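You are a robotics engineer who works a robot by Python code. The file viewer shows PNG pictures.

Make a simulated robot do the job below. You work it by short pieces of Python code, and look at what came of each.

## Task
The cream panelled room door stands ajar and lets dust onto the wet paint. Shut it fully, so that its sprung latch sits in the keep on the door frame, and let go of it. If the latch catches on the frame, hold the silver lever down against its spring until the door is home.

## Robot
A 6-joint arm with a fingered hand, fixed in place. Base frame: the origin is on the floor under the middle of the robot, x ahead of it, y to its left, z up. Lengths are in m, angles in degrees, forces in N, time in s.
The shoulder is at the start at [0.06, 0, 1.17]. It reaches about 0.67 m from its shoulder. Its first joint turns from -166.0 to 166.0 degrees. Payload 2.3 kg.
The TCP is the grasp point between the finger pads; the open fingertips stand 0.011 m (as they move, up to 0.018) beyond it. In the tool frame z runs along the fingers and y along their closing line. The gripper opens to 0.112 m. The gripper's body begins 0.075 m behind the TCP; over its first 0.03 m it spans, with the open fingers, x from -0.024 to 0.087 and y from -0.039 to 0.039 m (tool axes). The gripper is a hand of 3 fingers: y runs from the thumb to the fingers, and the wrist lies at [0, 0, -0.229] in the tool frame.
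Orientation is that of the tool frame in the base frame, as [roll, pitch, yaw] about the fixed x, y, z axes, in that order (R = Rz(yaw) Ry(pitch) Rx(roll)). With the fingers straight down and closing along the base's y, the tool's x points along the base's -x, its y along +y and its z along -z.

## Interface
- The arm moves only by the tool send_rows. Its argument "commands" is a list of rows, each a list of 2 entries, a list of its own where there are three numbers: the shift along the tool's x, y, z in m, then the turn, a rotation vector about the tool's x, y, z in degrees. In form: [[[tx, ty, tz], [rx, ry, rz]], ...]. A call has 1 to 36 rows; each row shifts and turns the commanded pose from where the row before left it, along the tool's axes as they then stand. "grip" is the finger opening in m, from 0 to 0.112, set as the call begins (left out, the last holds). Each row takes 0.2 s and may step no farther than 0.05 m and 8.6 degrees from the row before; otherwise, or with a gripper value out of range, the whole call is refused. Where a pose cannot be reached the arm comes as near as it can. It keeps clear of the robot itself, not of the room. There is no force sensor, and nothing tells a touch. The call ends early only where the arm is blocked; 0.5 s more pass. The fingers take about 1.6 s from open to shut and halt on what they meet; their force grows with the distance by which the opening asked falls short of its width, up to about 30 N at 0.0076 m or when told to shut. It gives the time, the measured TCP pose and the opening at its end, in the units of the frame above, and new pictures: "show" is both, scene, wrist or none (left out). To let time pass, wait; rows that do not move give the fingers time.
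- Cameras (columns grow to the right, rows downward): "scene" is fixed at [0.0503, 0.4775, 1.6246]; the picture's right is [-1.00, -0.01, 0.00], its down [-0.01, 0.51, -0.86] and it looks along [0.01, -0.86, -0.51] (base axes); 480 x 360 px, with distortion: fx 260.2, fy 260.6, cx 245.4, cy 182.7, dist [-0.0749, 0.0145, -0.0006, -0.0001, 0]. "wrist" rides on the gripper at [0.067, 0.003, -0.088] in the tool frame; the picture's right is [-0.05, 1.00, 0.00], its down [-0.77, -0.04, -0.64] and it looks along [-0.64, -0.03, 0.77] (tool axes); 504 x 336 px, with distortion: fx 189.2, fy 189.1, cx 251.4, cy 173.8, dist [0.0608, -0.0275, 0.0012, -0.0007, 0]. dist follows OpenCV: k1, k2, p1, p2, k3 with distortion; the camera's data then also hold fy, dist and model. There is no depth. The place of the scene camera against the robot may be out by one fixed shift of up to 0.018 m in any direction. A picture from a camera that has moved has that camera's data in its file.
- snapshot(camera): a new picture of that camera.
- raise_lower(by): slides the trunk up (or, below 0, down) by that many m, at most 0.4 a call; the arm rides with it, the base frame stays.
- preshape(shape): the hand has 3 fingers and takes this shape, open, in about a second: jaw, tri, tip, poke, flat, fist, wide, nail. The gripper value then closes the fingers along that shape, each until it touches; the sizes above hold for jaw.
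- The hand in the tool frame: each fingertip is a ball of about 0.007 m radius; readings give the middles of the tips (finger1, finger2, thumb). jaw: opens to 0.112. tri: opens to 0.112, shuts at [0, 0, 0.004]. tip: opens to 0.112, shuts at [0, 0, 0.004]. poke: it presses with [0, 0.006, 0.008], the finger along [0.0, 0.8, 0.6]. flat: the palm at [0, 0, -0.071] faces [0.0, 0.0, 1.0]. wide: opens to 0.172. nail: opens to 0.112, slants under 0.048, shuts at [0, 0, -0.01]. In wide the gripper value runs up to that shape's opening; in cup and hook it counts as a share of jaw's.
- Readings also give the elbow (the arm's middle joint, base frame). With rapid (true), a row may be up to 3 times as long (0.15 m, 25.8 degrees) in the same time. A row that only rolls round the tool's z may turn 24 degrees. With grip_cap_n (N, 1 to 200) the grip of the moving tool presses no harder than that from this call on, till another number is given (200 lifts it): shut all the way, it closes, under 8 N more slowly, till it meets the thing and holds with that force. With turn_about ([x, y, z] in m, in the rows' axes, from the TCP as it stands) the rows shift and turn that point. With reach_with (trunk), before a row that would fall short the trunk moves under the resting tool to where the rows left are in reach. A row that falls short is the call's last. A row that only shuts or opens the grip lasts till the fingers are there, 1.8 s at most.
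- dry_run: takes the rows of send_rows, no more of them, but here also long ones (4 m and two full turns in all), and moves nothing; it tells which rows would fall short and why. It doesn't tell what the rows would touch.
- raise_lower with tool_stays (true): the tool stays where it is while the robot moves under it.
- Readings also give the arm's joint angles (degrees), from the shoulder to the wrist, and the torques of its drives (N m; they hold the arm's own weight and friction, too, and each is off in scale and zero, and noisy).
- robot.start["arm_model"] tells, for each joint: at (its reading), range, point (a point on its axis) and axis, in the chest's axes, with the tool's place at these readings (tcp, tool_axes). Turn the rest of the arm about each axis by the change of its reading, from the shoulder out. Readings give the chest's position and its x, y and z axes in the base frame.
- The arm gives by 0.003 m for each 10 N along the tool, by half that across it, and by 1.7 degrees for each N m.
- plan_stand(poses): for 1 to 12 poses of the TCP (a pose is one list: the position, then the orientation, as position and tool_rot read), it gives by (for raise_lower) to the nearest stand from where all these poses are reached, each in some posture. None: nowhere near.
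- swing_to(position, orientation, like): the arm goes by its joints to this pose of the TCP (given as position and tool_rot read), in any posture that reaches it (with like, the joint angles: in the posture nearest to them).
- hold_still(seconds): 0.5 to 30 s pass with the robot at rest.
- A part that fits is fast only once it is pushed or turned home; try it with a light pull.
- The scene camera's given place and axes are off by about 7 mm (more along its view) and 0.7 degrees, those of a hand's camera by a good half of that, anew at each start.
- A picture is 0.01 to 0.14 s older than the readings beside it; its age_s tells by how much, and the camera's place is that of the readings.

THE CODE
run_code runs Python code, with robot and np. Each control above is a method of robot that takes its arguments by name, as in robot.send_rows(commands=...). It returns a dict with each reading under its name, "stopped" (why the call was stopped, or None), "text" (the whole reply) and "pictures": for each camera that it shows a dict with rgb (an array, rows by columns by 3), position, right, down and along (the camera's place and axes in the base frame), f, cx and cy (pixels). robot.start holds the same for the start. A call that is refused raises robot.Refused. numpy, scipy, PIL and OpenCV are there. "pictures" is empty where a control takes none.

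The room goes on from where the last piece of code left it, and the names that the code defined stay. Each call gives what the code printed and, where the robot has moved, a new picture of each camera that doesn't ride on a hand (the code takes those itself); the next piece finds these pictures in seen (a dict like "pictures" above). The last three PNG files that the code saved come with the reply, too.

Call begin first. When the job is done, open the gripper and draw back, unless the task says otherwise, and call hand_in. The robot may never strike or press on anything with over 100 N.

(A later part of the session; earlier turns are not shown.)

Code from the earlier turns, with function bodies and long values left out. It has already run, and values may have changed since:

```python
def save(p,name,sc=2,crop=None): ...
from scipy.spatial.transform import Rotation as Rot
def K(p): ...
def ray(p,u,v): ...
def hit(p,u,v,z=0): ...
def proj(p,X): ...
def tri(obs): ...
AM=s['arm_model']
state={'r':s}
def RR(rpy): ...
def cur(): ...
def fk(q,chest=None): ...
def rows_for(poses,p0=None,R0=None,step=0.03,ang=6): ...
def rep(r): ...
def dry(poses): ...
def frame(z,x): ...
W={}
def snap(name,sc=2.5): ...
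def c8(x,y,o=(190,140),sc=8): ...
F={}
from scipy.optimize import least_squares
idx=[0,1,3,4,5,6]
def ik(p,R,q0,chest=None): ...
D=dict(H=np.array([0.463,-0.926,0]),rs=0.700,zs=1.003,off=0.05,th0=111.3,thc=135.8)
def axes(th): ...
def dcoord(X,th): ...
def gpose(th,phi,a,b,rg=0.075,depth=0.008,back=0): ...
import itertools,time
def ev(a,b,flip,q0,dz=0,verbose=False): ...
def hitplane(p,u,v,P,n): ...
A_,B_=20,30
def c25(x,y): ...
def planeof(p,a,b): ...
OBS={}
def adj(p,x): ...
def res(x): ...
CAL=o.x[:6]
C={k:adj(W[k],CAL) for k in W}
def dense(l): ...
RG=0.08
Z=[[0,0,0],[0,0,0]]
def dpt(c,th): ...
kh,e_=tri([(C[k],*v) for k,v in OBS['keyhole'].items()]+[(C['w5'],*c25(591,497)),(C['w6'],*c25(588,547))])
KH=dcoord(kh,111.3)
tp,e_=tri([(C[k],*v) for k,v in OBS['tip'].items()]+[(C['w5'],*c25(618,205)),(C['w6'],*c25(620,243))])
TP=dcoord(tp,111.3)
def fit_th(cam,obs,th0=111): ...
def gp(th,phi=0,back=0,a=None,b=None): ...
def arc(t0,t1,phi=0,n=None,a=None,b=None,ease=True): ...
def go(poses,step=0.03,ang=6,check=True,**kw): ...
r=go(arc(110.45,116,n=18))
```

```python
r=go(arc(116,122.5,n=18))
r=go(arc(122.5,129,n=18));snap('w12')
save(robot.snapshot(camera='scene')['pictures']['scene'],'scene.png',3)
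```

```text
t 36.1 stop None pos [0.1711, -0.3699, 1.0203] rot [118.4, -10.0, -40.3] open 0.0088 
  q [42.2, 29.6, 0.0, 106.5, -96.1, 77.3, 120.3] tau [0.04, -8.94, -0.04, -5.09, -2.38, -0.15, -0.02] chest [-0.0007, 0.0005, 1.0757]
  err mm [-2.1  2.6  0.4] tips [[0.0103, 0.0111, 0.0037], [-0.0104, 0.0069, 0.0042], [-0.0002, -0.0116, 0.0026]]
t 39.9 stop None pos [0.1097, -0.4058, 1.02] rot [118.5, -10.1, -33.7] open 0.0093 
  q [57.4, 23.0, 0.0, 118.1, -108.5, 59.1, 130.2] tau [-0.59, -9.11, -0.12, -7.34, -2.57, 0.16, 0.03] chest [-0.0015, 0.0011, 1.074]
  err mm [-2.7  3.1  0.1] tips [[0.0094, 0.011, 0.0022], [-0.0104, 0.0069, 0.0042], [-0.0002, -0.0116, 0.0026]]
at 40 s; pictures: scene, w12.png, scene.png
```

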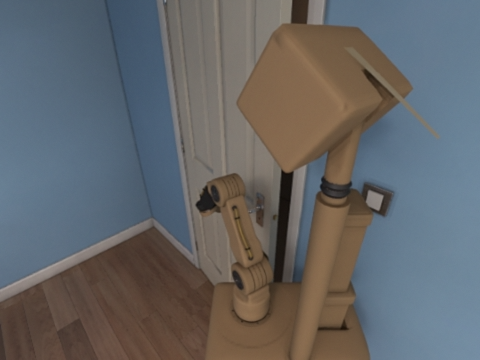

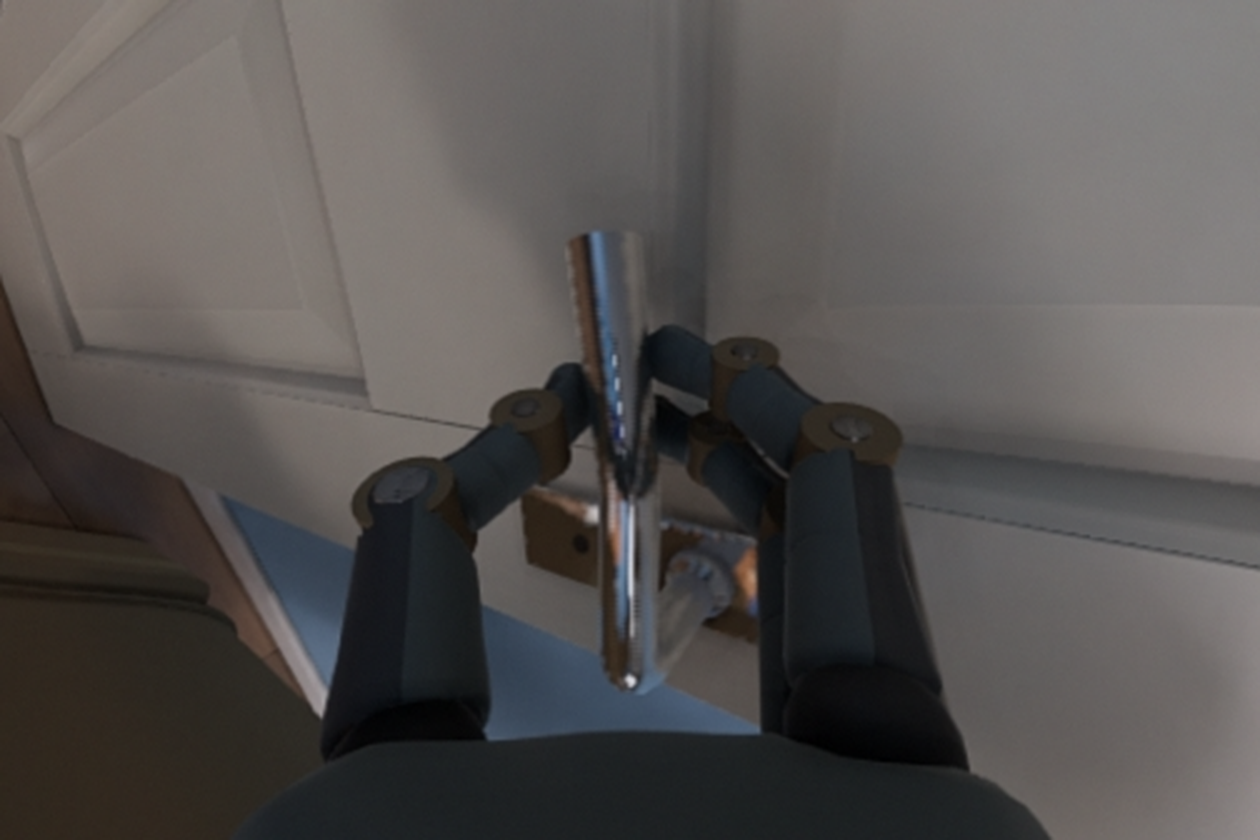

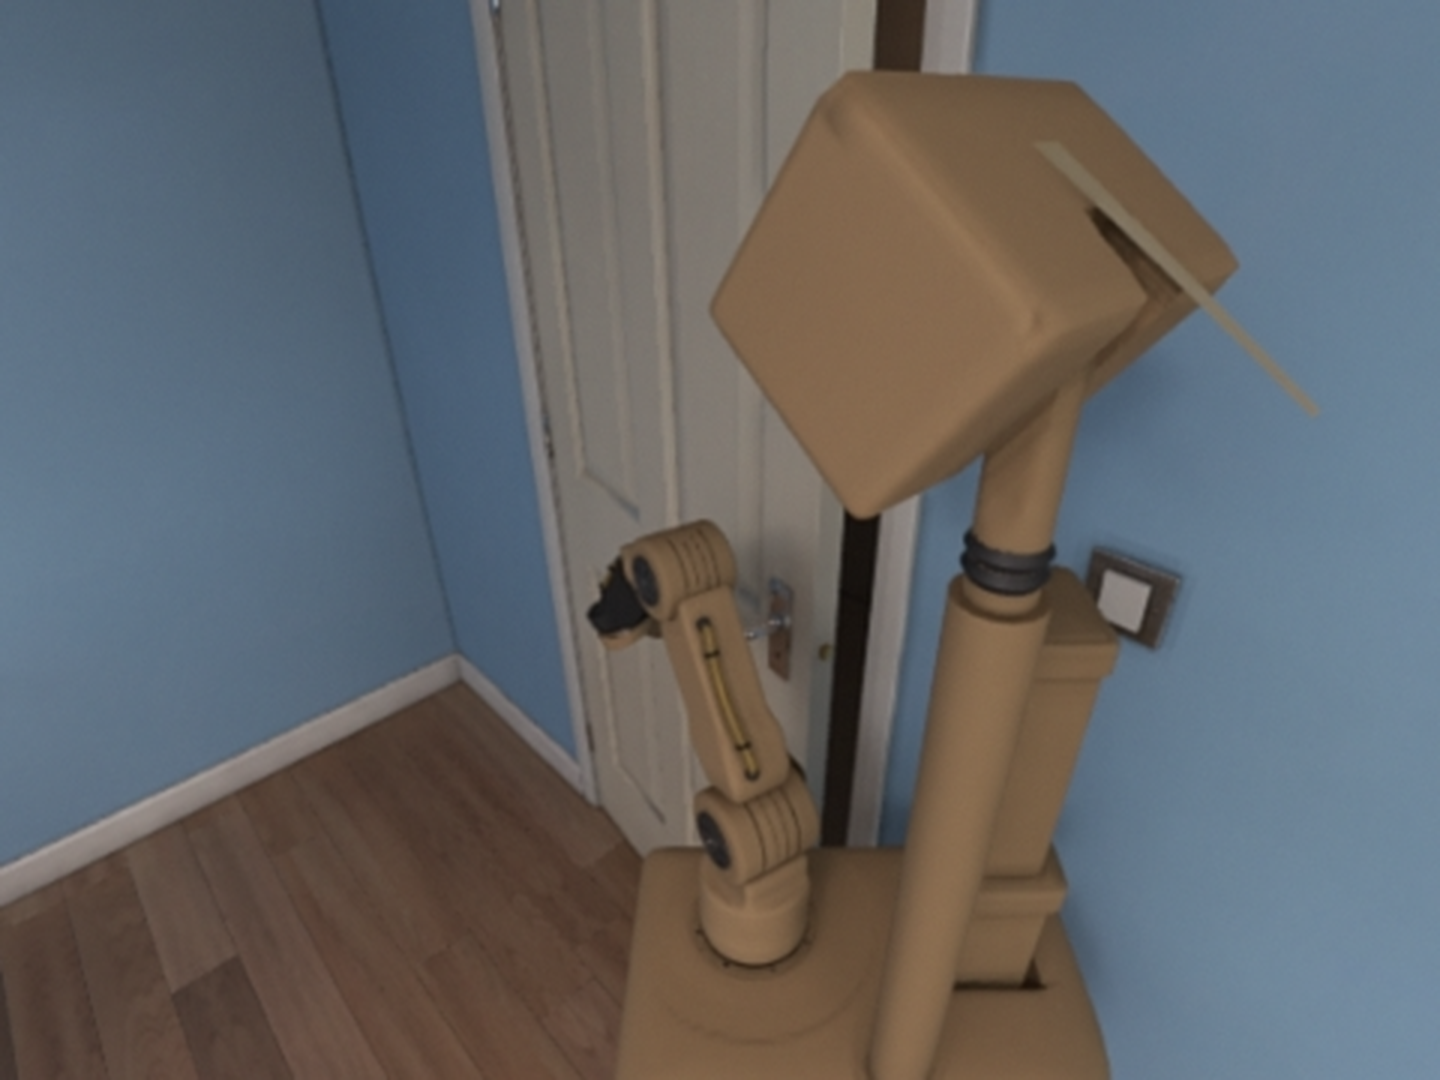

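```python
path=((129,0,.04),(129,0,0),(133,0,0),(133,25,0),(133,48,0),(137.5,48,0),(137.5,0,0),(137.5,0,.06))
for dz in(-0.095,-0.03):
  for a,b in itertools.product((0,5,10),(0,10,20)):
    print(dz,a,b,ev(a,b,0,state['r']['joint angles'],dz))
ev(0,10,0,state['r']['joint angles'],-0.095,True)
```

```text
-0.095 0 0 (np.float64(0.0), np.float64(17.5))
-0.095 0 10 (np.float64(0.0), np.float64(33.8))
-0.095 0 20 (np.float64(0.0), np.float64(41.3))
-0.095 5 0 (np.float64(0.0), np.float64(16.0))
-0.095 5 10 (np.float64(0.0), np.float64(28.8))
-0.095 5 20 (np.float64(0.0), np.float64(33.2))
-0.095 10 0 (np.float64(0.0), np.float64(9.8))
-0.095 10 10 (np.float64(0.0), np.float64(20.9))
-0.095 10 20 (np.float64(0.0), np.float64(26.0))
-0.03 0 0 (np.float64(0.0), np.float64(16.0))
-0.03 0 10 (np.float64(0.0), np.float64(30.9))
-0.03 0 20 (np.float64(0.0), np.float64(40.7))
-0.03 5 0 (np.float64(0.0), np.float64(13.7))
-0.03 5 10 (np.float64(0.0), np.float64(23.3))
-0.03 5 20 (np.float64(0.0), np.float64(32.7))
-0.03 10 0 (np.float64(0.0), np.float64(5.9))
-0.03 10 10 (np.float64(0.0), np.float64(14.8))
-0.03 10 20 (np.float64(0.0), np.float64(24.5))
129 0 0.04 [ 0.132 -0.388  1.024] [  45.   48.    0.   92. -112.  104.  107.] 0.0 wrist [ 0.308 -0.246  1.064] elbow [0.78 0.29 1.21]
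129 0 0 [ 0.102 -0.412  1.017] [  51.   49.    0.   93. -114.   99.  111.] 0.0 wrist [ 0.277 -0.27   1.057] elbow [0.78 0.27 1.2 ]
133 0 0 [ 0.067 -0.439  1.017] [  59.   46.    0.   98. -120.   89.  118.] 0.0 wrist [ 0.232 -0.285  1.057] elbow [0.77 0.3  1.21]
133 25 0 [ 0.062 -0.433  0.986] [  59.   54.    0.   93. -119.   94.   94.] 0.0 wrist [ 0.238 -0.292  1.022] elbow [0.75 0.3  1.18]
133 48 0 [ 0.049 -0.42   0.962] [  59.   60.    0.   93. -121.   99.   74.] 0.0 wrist [ 0.234 -0.288  0.989] elbow [0.74 0.29 1.16]
137.5 48 0 [ 0.011 -0.454  0.962] [  68.   59.    0.   95. -130.   91.   79.] 0.0 wrist [ 0.185 -0.308  0.989] elbow [0.73 0.32 1.17]
137.5 0 0 [ 0.03  -0.471  1.017] [  68.   45.    0.  100. -128.   80.  124.] 0.0 wrist [ 0.182 -0.305  1.057] elbow [0.76 0.33 1.21]
137.5 0 0.06 [ 0.07  -0.428  1.028] [  58.   40.    0.  108. -123.   87.  122.] 0.0 wrist [ 0.222 -0.262  1.067] elbow [0.76 0.36 1.23]
at 40 s; pictures: none, as the robot has not moved
```

```python
r=robot.send_rows(commands=[Z]*4,grip=0.05);rep(r)
state['cmd']=None
r=go([gp(129,0,0.05)],step=0.012)
r=go([gp(129,0,0.06,0,3)],step=0.012,ang=4)
snap('w13')
```

```text
t 42.4 stop None pos [0.1121, -0.4073, 1.0211] rot [118.5, -10.2, -33.8] open 0.0496 
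  q [57.3, 23.1, 0.0, 117.8, -108.5, 59.2, 130.0] tau [0.44, -5.35, -0.12, -2.61, -0.34, 0.26, 0.03] chest [-0.0009, 0.0016, 1.0745]
t 43.9 stop None pos [0.1328, -0.3693, 1.0448] rot [118.4, -9.9, -33.3] open 0.0497 
  q [49.0, 15.7, 0.0, 121.8, -101.9, 65.6, 123.5] tau [0.01, -5.38, 0.08, -2.91, -0.31, 0.26, -0.01] chest [-0.0009, 0.0018, 1.0745]
  err mm [-0.4  0.7  1.4] tips [[0.01, 0.0315, 0.0048], [-0.009, 0.0313, 0.0047], [0.0, -0.0332, 0.0027]]
t 46.1 stop None pos [0.1595, -0.3728, 1.0231] rot [93.1, 0.3, -50.9] open 0.0497 
  q [39.5, 55.1, 0.0, 86.3, -117.9, 116.1, 103.1] tau [0.15, -7.69, -0.01, -2.03, -0.43, 0.05, 0.06] chest [0.0002, 0.0002, 1.0748]
  err mm [-0.5 -1.2  1.3] tips [[0.01, 0.0315, 0.0048], [-0.009, 0.0313, 0.0047], [0.0, -0.0332, 0.0027]]
at 46 s; pictures: scene, w13.png
```

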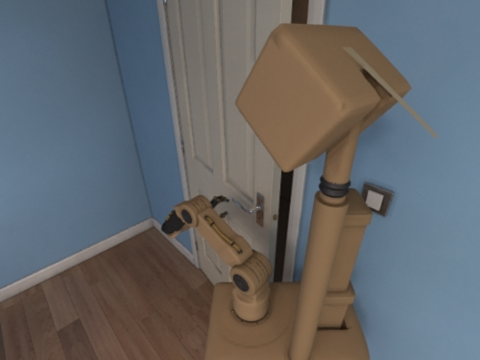

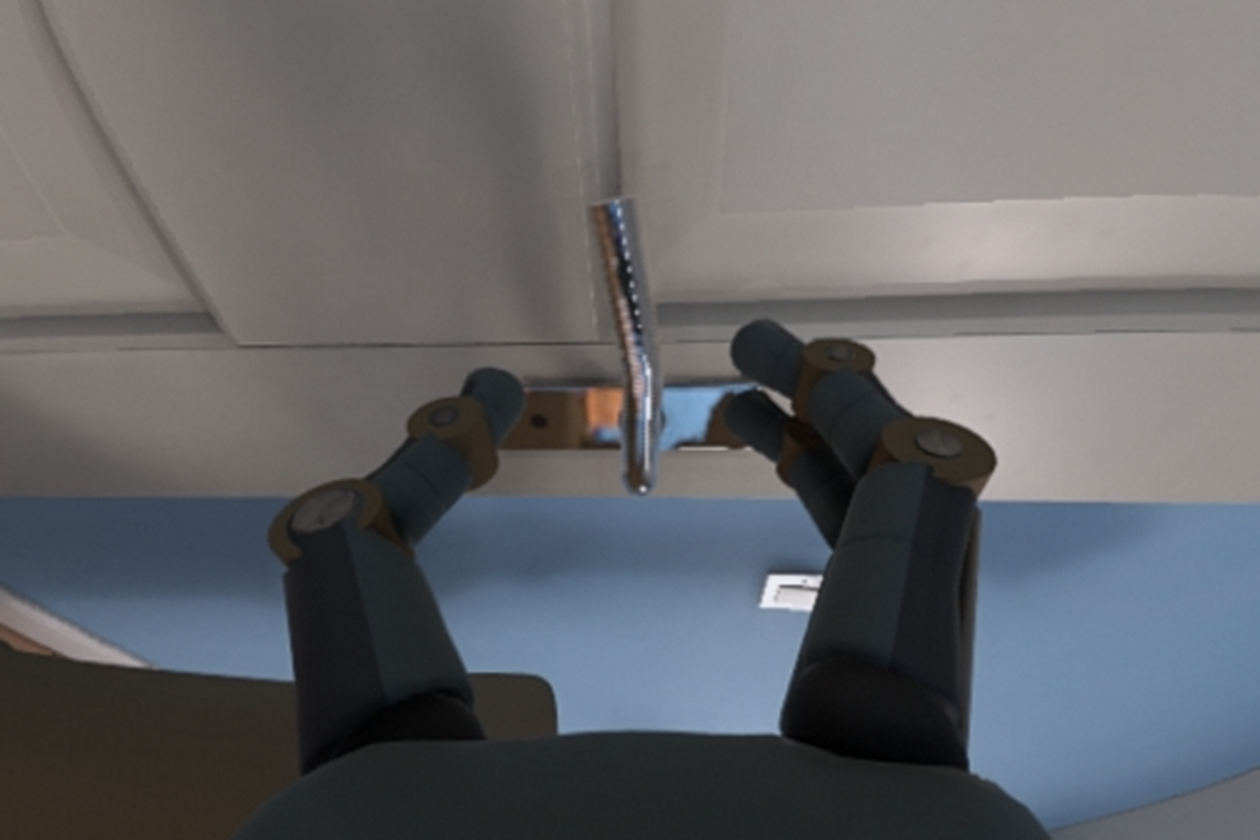

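```python
e,n=axes(129)
pv,Rv=gp(129,0,0.075,15,30);pv=pv+e*0.10
r=go([(pv,Rv)],step=0.02,ang=4)
if r: snap('w14')
```

```text
t 48.2 stop None pos [0.0857, -0.2763, 1.0571] rot [118.9, -7.2, -37.9] open 0.0497 
  q [38.8, -3.8, 0.0, 142.2, -95.3, 77.7, 119.8] tau [0.43, -2.19, -0.14, -2.99, -0.36, 0.24, -0.01] chest [-0.0, 0.0005, 1.0747]
  err mm [-0.5  0.5  0.9] tips [[0.01, 0.0315, 0.0048], [-0.009, 0.0313, 0.0047], [0.0, -0.0332, 0.0027]]
at 48 s; pictures: scene, w14.png
```

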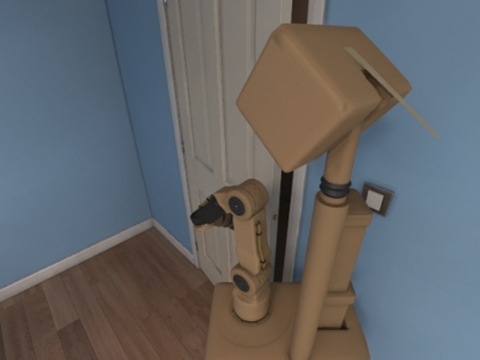

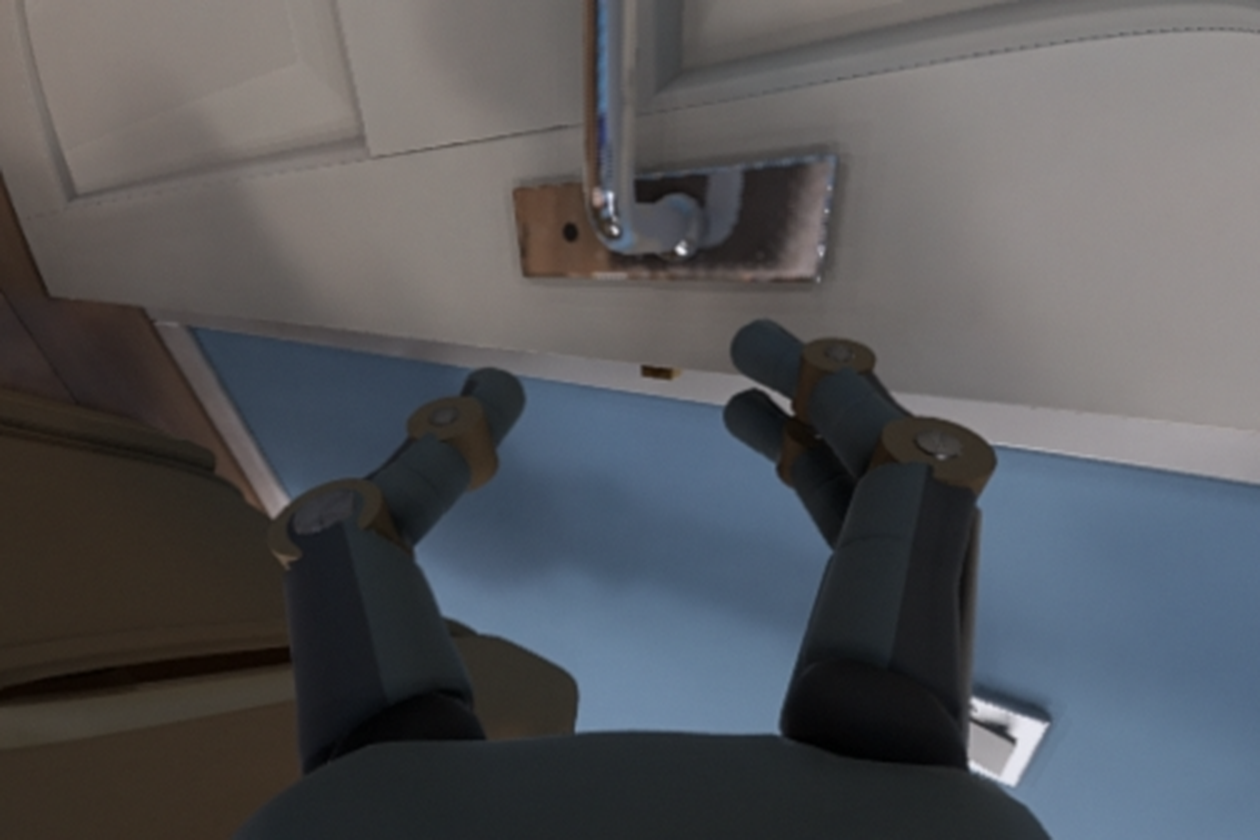

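```python
for k in W: C[k]=adj(W[k],CAL)
k2,e_=tri([(C['w13'],*c25(539,421)),(C['w14'],*c25(570,232))]);print(k2,dcoord(k2,129),e_)
k3,e_=tri([(C['w13'],*c25(240,346)),(C['w14'],*c25(369,158))]);print(k3,dcoord(k3,129),e_)
print('old',KH,dcoord(F['lowpanel_top'],111.3))
e,n=axes(129)
print('tip',dcoord(hitplane(C['w13'],*c25(612,203),D['H']+n*0.052,n),129))
print('boss',dcoord(tri([(C['w13'],*c25(643,423)),(C['w14'],*c25(678,226))])[0],129))
print('bend',dcoord(tri([(C['w13'],*c25(639,475)),(C['w14'],*c25(613,225))])[0],129))
print('botfree',dcoord(hit(C['w14'],*c25(49,296),0.008),129))
for nme,k,uv in(('arch_in','w14',(152,320)),('skirt','w14',(268,515)),('skirt','w1',(470,196)),('skirt','w1',(562,205)),('skirt','w1',(888,234)),('skirt','w1',(1135,252))):
    X=hit(C[k],*c25(*uv),0);print(nme,X,dcoord(X,135.8))
print('switch',dcoord(tri([(C['w1'],*c25(135,765)),(C['w2'],*c25(258,778)),(C['w13'],*c25(795,592)),(C['w14'],*c25(990,738))])[0],135.8))
```

```text
[ 0.0238 -0.3732  0.9633] [0.706  0.0066 0.9633] [array([-0.4,  0.4]), array([ 0.6, -0.3])]
[ 0.0441 -0.4094  0.8199] [ 0.6651 -0.0004  0.8199] [array([-1. ,  0.7]), array([ 0.9, -0.3])]
old [ 0.7018 -0.0019  0.9608] [ 0.6591 -0.007   0.817 ]
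tip [0.5901 0.052  1.0141]
boss [0.7054 0.0084 1.0191]
bend [0.7024 0.0518 1.0171]
botfree [0.7745 0.0013 0.008 ]
arch_in [-0.1392 -0.3445  0.    ] [ 0.8371 -0.003   0.    ]
skirt [-0.4307 -0.0481  0.    ] [1.2528 0.0063 0.    ]
skirt [-0.2703 -0.2157  0.    ] [ 1.0208 -0.002   0.    ]
skirt [-0.1043 -0.3771  0.    ] [ 0.7894 -0.002   0.    ]
skirt [ 0.5097 -0.9832  0.    ] [-0.0734 -0.0085  0.    ]
skirt [ 0.9971 -1.4515  0.    ] [-0.7493 -0.0044  0.    ]
switch [ 1.0814 -0.0018  1.1955]
at 48 s; pictures: none, as the robot has not moved
```

```python
D.update(rs=0.706)
TH=fit_th(C['w14'],[(np.array([0.706,-0.002,0.9625]),c25(570,232))],129)
e,n=axes(128.3);print(TH,dcoord(k2,128.3))
print([dcoord(hitplane(C['w13'],*c25(*uv),D['H']+n*0.050,n),128.3) for uv in((612,203),(625,270),(637,340),(642,400),(640,470))])
A_,B_=0,3
D.update(zs=1.018,off=0.050)
r=go([gp(128.3,0,0.06)],step=0.02,ang=4)
r=go([gp(128.3,0,0.02)],step=0.01,ang=4,grip=0.04)
snap('w15')
```

```text
(np.float64(128.3011311656435), array([-0. , -0.4])) [ 0.7061 -0.002   0.9633]
[array([0.5895, 0.05  , 1.0146]), array([0.6082, 0.05  , 1.0174]), array([0.6318, 0.05  , 1.0203]), array([0.6563, 0.05  , 1.0214]), array([0.6918, 0.05  , 1.0196])]
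t 50.3 stop None pos [0.163, -0.3657, 1.0213] rot [92.8, 0.0, -51.6] open 0.0497 
  q [38.4, 55.3, 0.0, 86.2, -117.7, 118.1, 102.5] tau [0.41, -7.64, -0.11, -1.92, -0.47, 0.0, 0.07] chest [0.0004, 0.0001, 1.0747]
  err mm [-0.6 -1.   0. ] tips [[0.01, 0.0315, 0.0048], [-0.009, 0.0313, 0.0047], [0.0, -0.0332, 0.0027]]
t 51.4 stop None pos [0.1317, -0.3906, 1.0197] rot [92.9, 0.1, -51.4] open 0.0398 
  q [44.8, 54.4, 0.0, 89.4, -119.4, 111.8, 107.5] tau [0.0, -7.64, 0.09, -2.05, -0.34, 0.15, 0.02] chest [-0.0011, 0.0002, 1.0744]
  err mm [-0.6 -1.1  0.5] tips [[0.0099, 0.0269, 0.0047], [-0.0095, 0.0267, 0.004], [-0.0003, -0.0268, 0.0029]]
at 51 s; pictures: scene, w15.png
```

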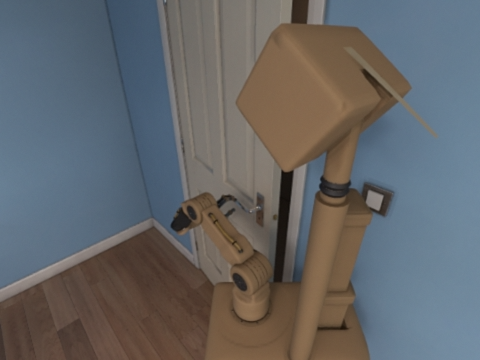

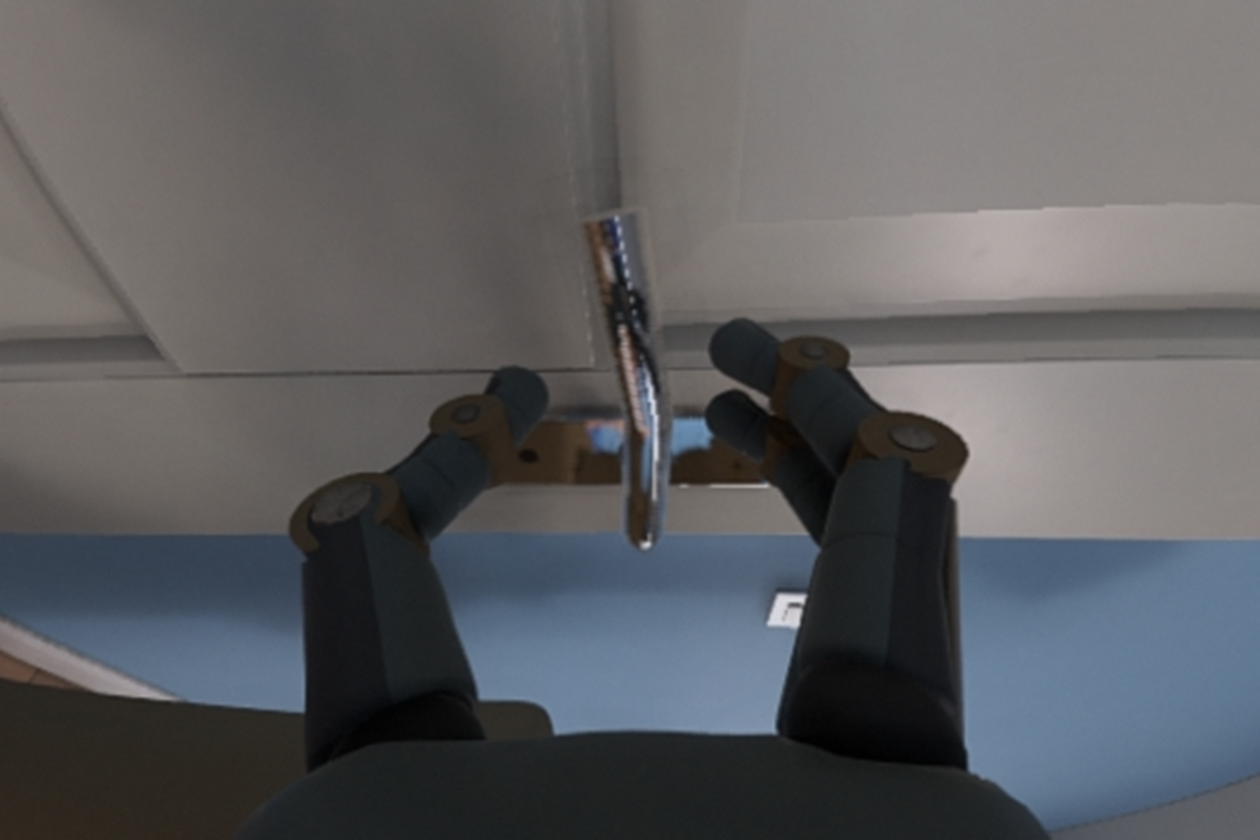

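```python
C['w15']=adj(W['w15'],CAL)
print(dcoord(tri([(C['w13'],*c25(612,202)),(C['w15'],*c25(614,214))])[0],128.3),fit_th(C['w15'],[(np.array([0.706,-0.002,0.963]),c25(529,456))],129))
D.update(zs=1.019)
r=go([gp(128.3,0,0.0)],step=0.006)
r=robot.send_rows(commands=[Z]*3,grip=0.022);rep(r)
r=robot.send_rows(commands=[Z]*5,grip=0.0,grip_cap_n=15);rep(r);print(r['fingertips'])
snap('w16')
```

```text
[0.5979 0.0117 1.0112] (np.float64(128.4848038995148), array([-0.2, -0.1]))
t 52.5 stop None pos [0.1174, -0.4033, 1.0181] rot [92.9, 0.1, -51.4] open 0.0401 
  q [47.9, 54.1, 0.0, 89.9, -120.6, 109.1, 108.9] tau [0.23, -7.45, 0.06, -2.06, -0.37, 0.16, 0.05] chest [-0.0011, 0.0002, 1.0744]
  err mm [ 0.8 -1.4 -1.1] tips [[0.0091, 0.0265, 0.0044], [-0.0095, 0.0267, 0.004], [-0.0003, -0.0268, 0.0029]]
t 54.2 stop None pos [0.1175, -0.4031, 1.0181] rot [92.9, 0.1, -51.4] open 0.0219 
  q [47.9, 54.1, 0.0, 89.9, -120.6, 109.1, 108.9] tau [0.43, -6.95, 0.04, -2.37, -0.38, 0.2, 0.0] chest [-0.001, 0.0002, 1.0744]
t 55.7 stop None pos [0.1156, -0.4038, 1.0196] rot [92.9, 0.1, -51.4] open 0.0112 
  q [48.0, 54.1, 0.0, 89.9, -120.7, 109.0, 108.8] tau [0.24, -6.84, 0.04, -2.27, -0.29, 0.08, 0.05] chest [-0.0012, 0.0003, 1.0744]
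[[0.0102, 0.0123, 0.004], [-0.0094, 0.0137, 0.0044], [0.0001, -0.0125, 0.0032]]
at 56 s; pictures: scene, w16.png
```

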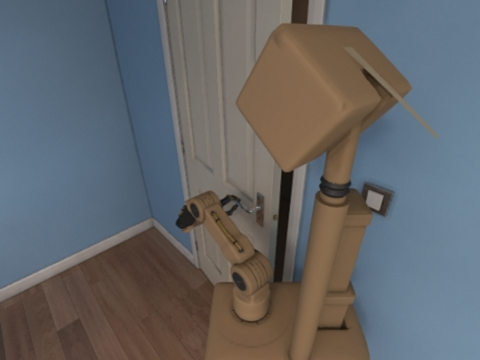

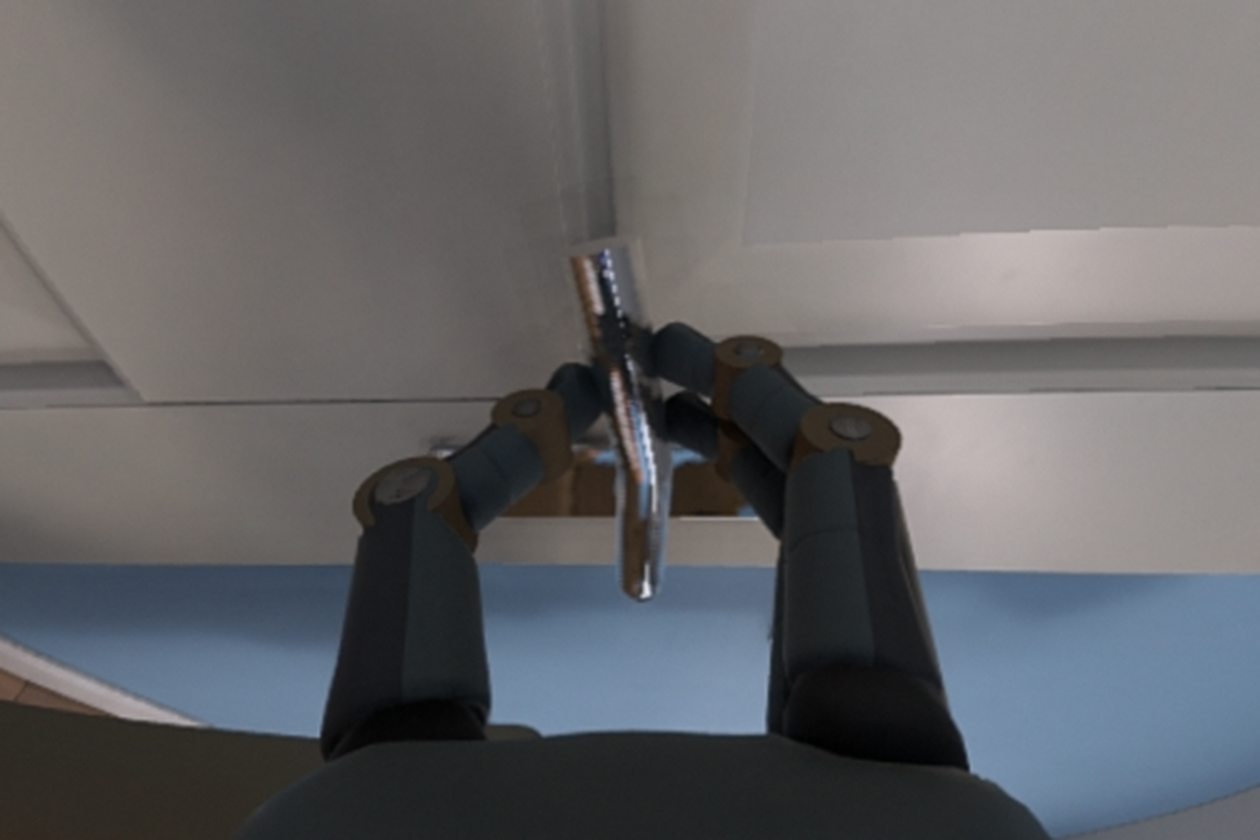

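```python
r=robot.send_rows(commands=[Z]*3,grip=0.0,grip_cap_n=28);rep(r);print(r['fingertips'])
r=go(arc(128.3,131,n=12))
def scene(name,crop=(240,180,310,250),sc=10):
    p=robot.snapshot(camera='scene')['pictures']['scene'];W[name]=p;save(p,name+'.png',sc,crop);return p
scene('s131');snap('w17')
```

```text
t 56.4 stop None pos [0.1156, -0.4038, 1.0193] rot [92.7, 0.2, -51.4] open 0.0117 
  q [48.0, 54.1, 0.0, 89.9, -120.7, 109.0, 108.8] tau [0.31, -7.09, -0.08, -2.56, -0.5, 0.15, 0.05] chest [-0.0012, 0.0002, 1.0743]
[[0.0102, 0.0123, 0.004], [-0.0103, 0.0149, 0.0039], [0.0001, -0.0107, 0.0033]]
t 59.0 stop None pos [0.0916, -0.4202, 1.0213] rot [92.8, 0.4, -48.8] open 0.0117 
  q [52.9, 52.0, 0.0, 95.2, -124.2, 103.3, 114.5] tau [0.08, -7.16, -0.06, -3.04, -0.99, -0.2, 0.0] chest [-0.0015, 0.0007, 1.0744]
  err mm [-0.7 -1.4  2.1] tips [[0.0099, 0.011, 0.0044], [-0.0103, 0.0149, 0.0039], [0.0001, -0.0107, 0.0033]]
at 59 s; pictures: scene, s131.png, w17.png
```

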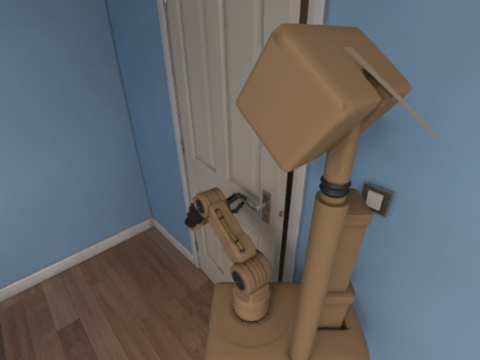

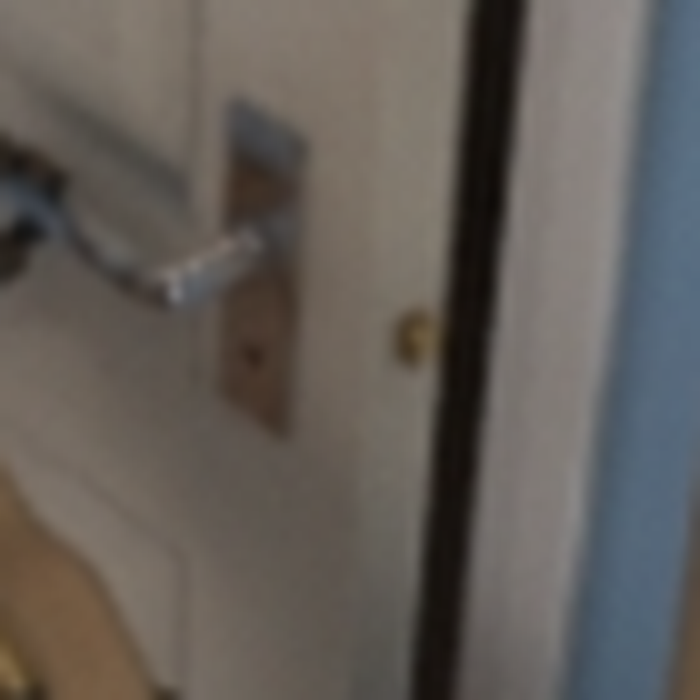

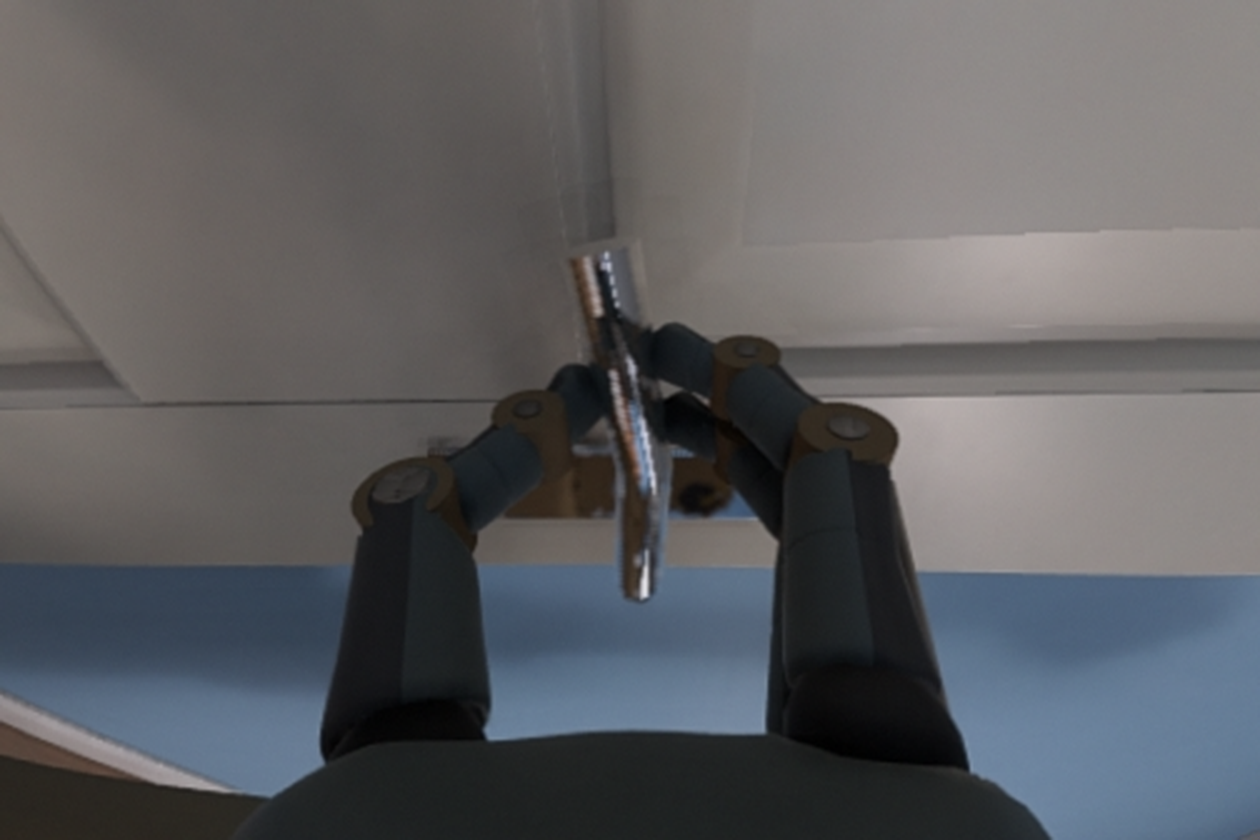

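```python
free=[([10.4,9.1,0,97.7,-25.4,87.0,-125.8],[0.33,-4.45,-0.16,-2.98,0,0.01,-0.01]),([10.8,33.4,0,56.8,-50.6,119.2,-14.9],[0.6,-6.21,-0.04,-3.0,-0.1,-0.04,-0.03]),([22,59.6,0,14,-77,153.8,-39],[0,-8.2,-.16,-2.41,-.04,-.15,.03]),([1.2,55,0,61.7,-97.3,141.7,93.4],[.16,-7.36,0,-2.68,-.37,-.11,-.03]),([19,69.8,0,35.1,-104.1,133.6,78.4],[.21,-8.55,.1,-2.78,-.48,-.21,-.02]),([27.4,55.9,0,57,-95.6,115.6,91.6],[.35,-8.02,-.03,-3.06,-.48,-.12,0]),([57.3,23.1,0,117.8,-108.5,59.2,130],[.44,-5.35,-.12,-2.61,-.34,.26,.03]),([49,15.7,0,121.8,-101.9,65.6,123.5],[.01,-5.38,.08,-2.91,-.31,.26,-.01]),([39.5,55.1,0,86.3,-117.9,116.1,103.1],[.15,-7.69,-.01,-2.03,-.43,.05,.06]),([38.8,-3.8,0,142.2,-95.3,77.7,119.8],[.43,-2.19,-.14,-2.99,-.36,.24,-.01]),([44.8,54.4,0,89.4,-119.4,111.8,107.5],[0,-7.64,.09,-2.05,-.34,.15,.02]),([47.9,54.1,0,89.9,-120.6,109.1,108.9],[.43,-6.95,.04,-2.37,-.38,.2,0])]
def jaxes(q):
    R=np.eye(3);ax=[]
    for i in range(7):
        a=np.array(AM['axis'][i]);ax.append(R@a)
        if np.linalg.norm(a)>.5:R=R@Rot.from_rotvec(a/np.linalg.norm(a)*np.radians(q[i]-AM['at'][i])).as_matrix()
    return np.array(ax)
def Jp(q,X,upto=7):
    pts=fk(q)[2];ax=jaxes(q);J=np.cross(ax,X-pts);J[upto:]=0;return J
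def greg(q):
    tcp,R,pts=fk(q)
    cols=[Jp(q,pts[3],2)[:,2],Jp(q,pts[5],4)[:,2],Jp(q,tcp)[:,2]]
    return np.c_[np.array(cols).T,np.eye(7)][idx]
Ag=np.vstack([greg(q) for q,t in free]);bg=np.concatenate([np.array(t)[idx] for q,t in free])
gx=np.linalg.lstsq(Ag,bg,rcond=None)[0];print(gx,np.std(Ag@gx-bg))
def force(r,th=None):
    q=r['joint angles'];dt=np.array(r['joint torques'])[idx]-greg(q)@gx
    J=Jp(q,fk(q)[0])[idx];w=np.array([1/.25,1/.35,1/.2,1/.2,1/.2,1/.2])
    f=np.linalg.lstsq(J*w[:,None],dt*w,rcond=None)[0]
    e,n=axes(th or 133);return np.array([f@e,f@n,f[2]]).round(1)
print('force by hand (e,n,z)',force(r))
def lever(th,p0,p1): return [gp(th,x) for x in np.linspace(p0,p1,max(2,int(abs(p1-p0)/2)+1))[1:]]
r=go(lever(131,0,12));print(force(r))
r=go(lever(131,12,24));print(force(r));scene('s24');snap('w18')
```

```text
[16.4945  7.8353  3.4852  0.2621 -0.1182  0.     -0.6819  0.0859 -0.0238
  0.0024] 0.17166817719680164
force by hand (e,n,z) [-3.2 -2.1 -0.1]
t 60.6 stop None pos [0.0905, -0.4192, 1.0058] rot [93.1, 12.1, -48.7] open 0.0117 
  q [52.8, 54.9, 0.0, 94.0, -124.0, 103.5, 104.4] tau [0.14, -6.22, -0.05, -2.05, -0.38, -0.49, 0.02] chest [-0.0012, 0.0013, 1.0742]
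  err mm [-0.7 -1.7  3.3] tips [[0.0093, 0.0124, 0.0044], [-0.0103, 0.0149, 0.0039], [0.0001, -0.0107, 0.0033]]
[-2.3 -1.5 -3.9]
t 62.2 stop None pos [0.0882, -0.4154, 0.9875] rot [92.7, 24.2, -48.9] open 0.0117 
  q [52.8, 58.2, 0.0, 93.2, -124.0, 104.6, 94.2] tau [0.3, -5.76, 0.0, -1.62, -0.21, -0.4, 0.02] chest [-0.0011, 0.0013, 1.0742]
  err mm [ 0.4 -1.8  0.9] tips [[0.0093, 0.0124, 0.0044], [-0.0103, 0.0149, 0.0039], [0.0001, -0.0107, 0.0033]]
[-1.5 -1.3 -5.1]
at 62 s; pictures: scene, s24.png, w18.png
```

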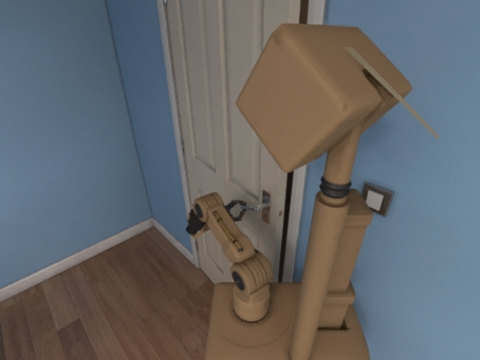

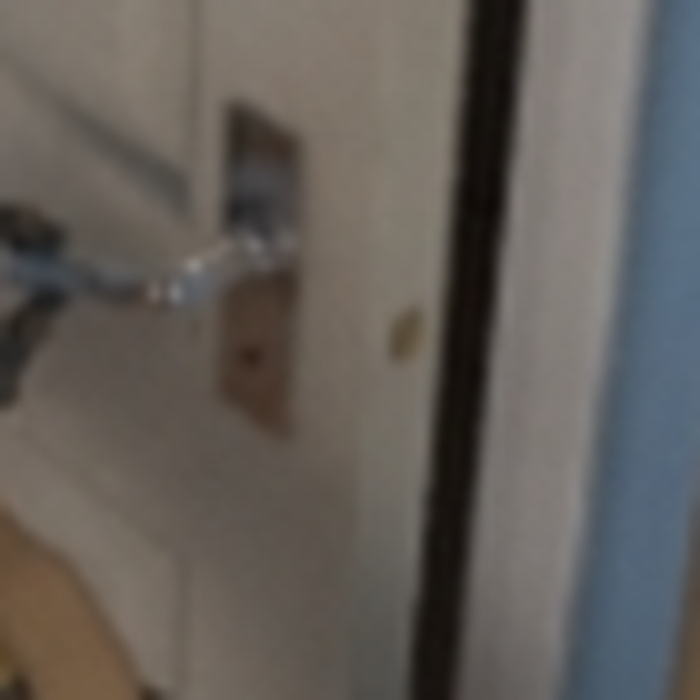

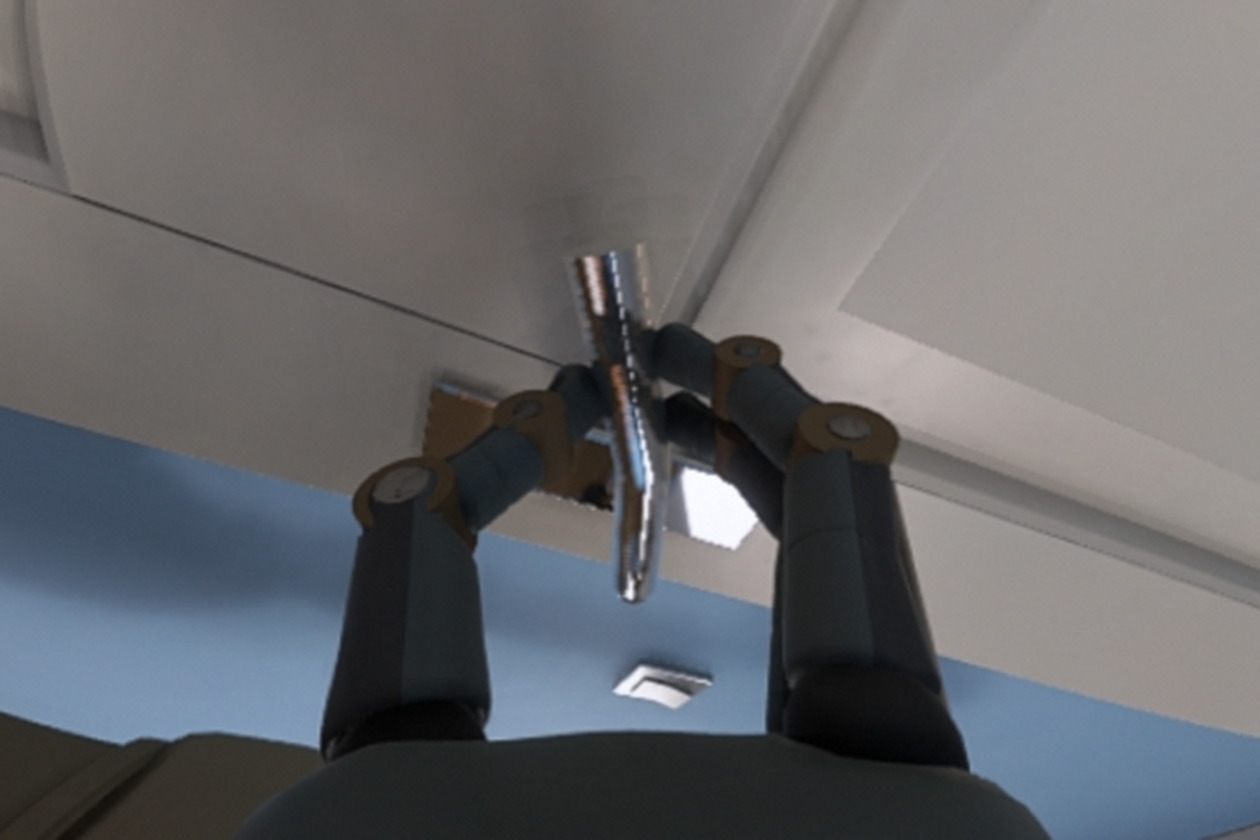

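```python
PH=24
for ph in(28,32,36):
    r=go(lever(131,PH,ph));PH=ph;f=force(r);print(ph,f);scene('s%d'%ph)
    if np.linalg.norm(f)>13:break
```

```text
t 63.0 stop None pos [0.0869, -0.4138, 0.9826] rot [92.9, 28.2, -48.8] open 0.0117 
  q [52.7, 59.0, 0.0, 93.6, -124.0, 104.7, 91.3] tau [-0.13, -5.98, -0.01, -1.6, -0.05, -0.66, -0.02] chest [-0.0013, 0.0013, 1.0742]
  err mm [ 0.7 -2.   1. ] tips [[0.0093, 0.0124, 0.0044], [-0.0103, 0.0149, 0.0039], [0.0001, -0.0107, 0.0033]]
28 [-1.8 -0.3 -5.5]
t 63.8 stop None pos [0.0859, -0.4101, 0.9783] rot [92.8, 32.0, -48.6] open 0.0117 
  q [52.7, 59.8, 0.0, 93.9, -124.3, 105.0, 88.5] tau [0.01, -5.75, 0.13, -1.56, -0.15, -0.53, -0.02] chest [-0.0011, 0.0014, 1.0742]
  err mm [ 1.5 -0.4  1.6] tips [[0.0093, 0.0124, 0.0044], [-0.0103, 0.0149, 0.0039], [0.0001, -0.0107, 0.0033]]
32 [-1.7 -0.6 -5.6]
t 64.8 stop None pos [0.0838, -0.4084, 0.9737] rot [93.1, 36.3, -48.3] open 0.0118 
  q [52.7, 60.2, 0.0, 94.9, -124.3, 104.9, 85.6] tau [-0.06, -5.78, 0.2, -1.29, 0.27, -0.25, -0.04] chest [-0.001, 0.0009, 1.0742]
  err mm [ 1.5 -1.1  1.6] tips [[0.0093, 0.0124, 0.0044], [-0.0103, 0.0149, 0.0039], [0.0001, -0.0107, 0.0033]]
36 [ 0.   1.  -5.2]
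at 65 s; pictures: scene, s28.png, s32.png, s36.png
```

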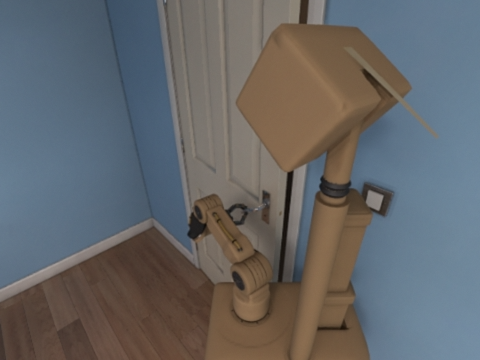

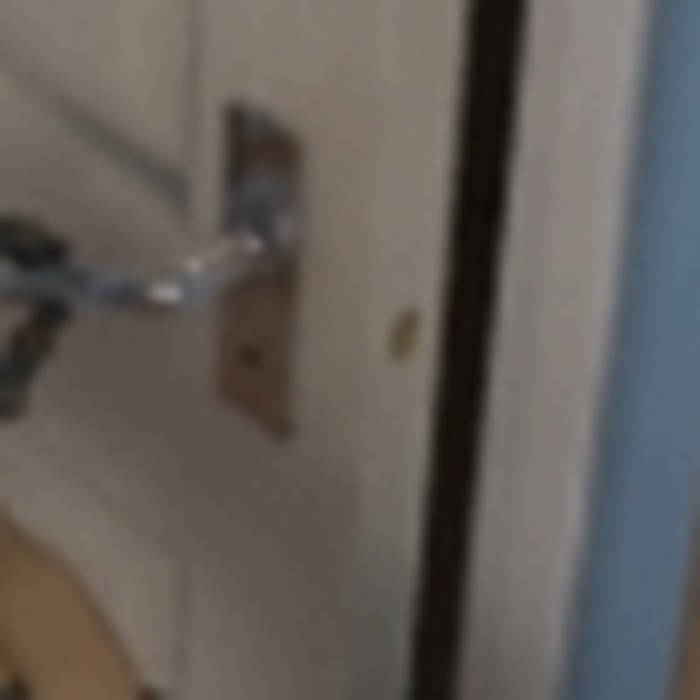

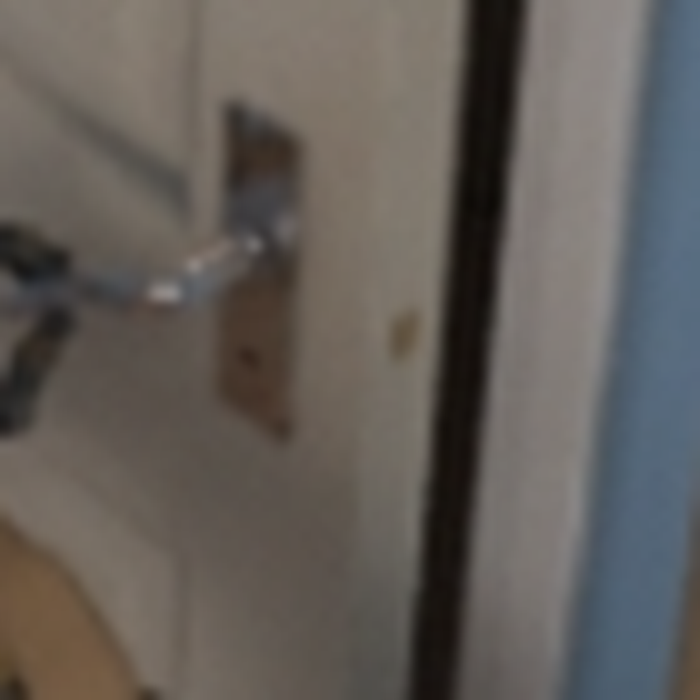

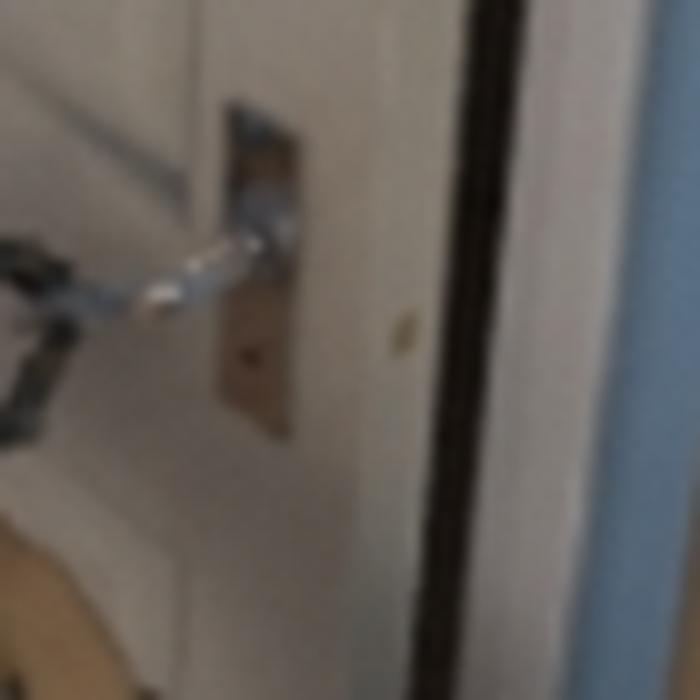

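```python
for ph in(38.5,41):
    r=go(lever(131,PH,ph));PH=ph;f=force(r);print(ph,f);scene('s%d'%ph)
    if np.linalg.norm(f)>10:break
```

```text
t 65.2 stop None pos [0.0824, -0.4055, 0.9716] rot [92.8, 38.6, -48.7] open 0.0117 
  q [52.8, 60.9, 0.0, 94.9, -124.5, 105.4, 83.7] tau [0.92, -5.88, 0.08, -1.43, 0.34, 0.05, 0.05] chest [-0.0, 0.0013, 1.0758]
  err mm [1.4 0.2 2.3] tips [[0.0093, 0.0124, 0.0044], [-0.0103, 0.0149, 0.0039], [-0.0004, -0.0112, 0.0022]]
38.5 [ 0.8 -1.4 -4.2]
t 65.7 stop None pos [0.0816, -0.4057, 0.9684] rot [93.0, 41.1, -48.5] open 0.0117 
  q [52.8, 61.2, 0.0, 95.3, -124.5, 105.3, 82.1] tau [0.64, -5.14, -0.05, -1.25, 0.38, -0.36, -0.04] chest [-0.0002, 0.0015, 1.0758]
  err mm [ 2.1 -1.6  1.8] tips [[0.0093, 0.0124, 0.0044], [-0.0103, 0.0149, 0.0039], [-0.0004, -0.0112, 0.0022]]
41 [-0.  -1.2 -6.6]
at 66 s; pictures: scene, s38.png, s41.png
```

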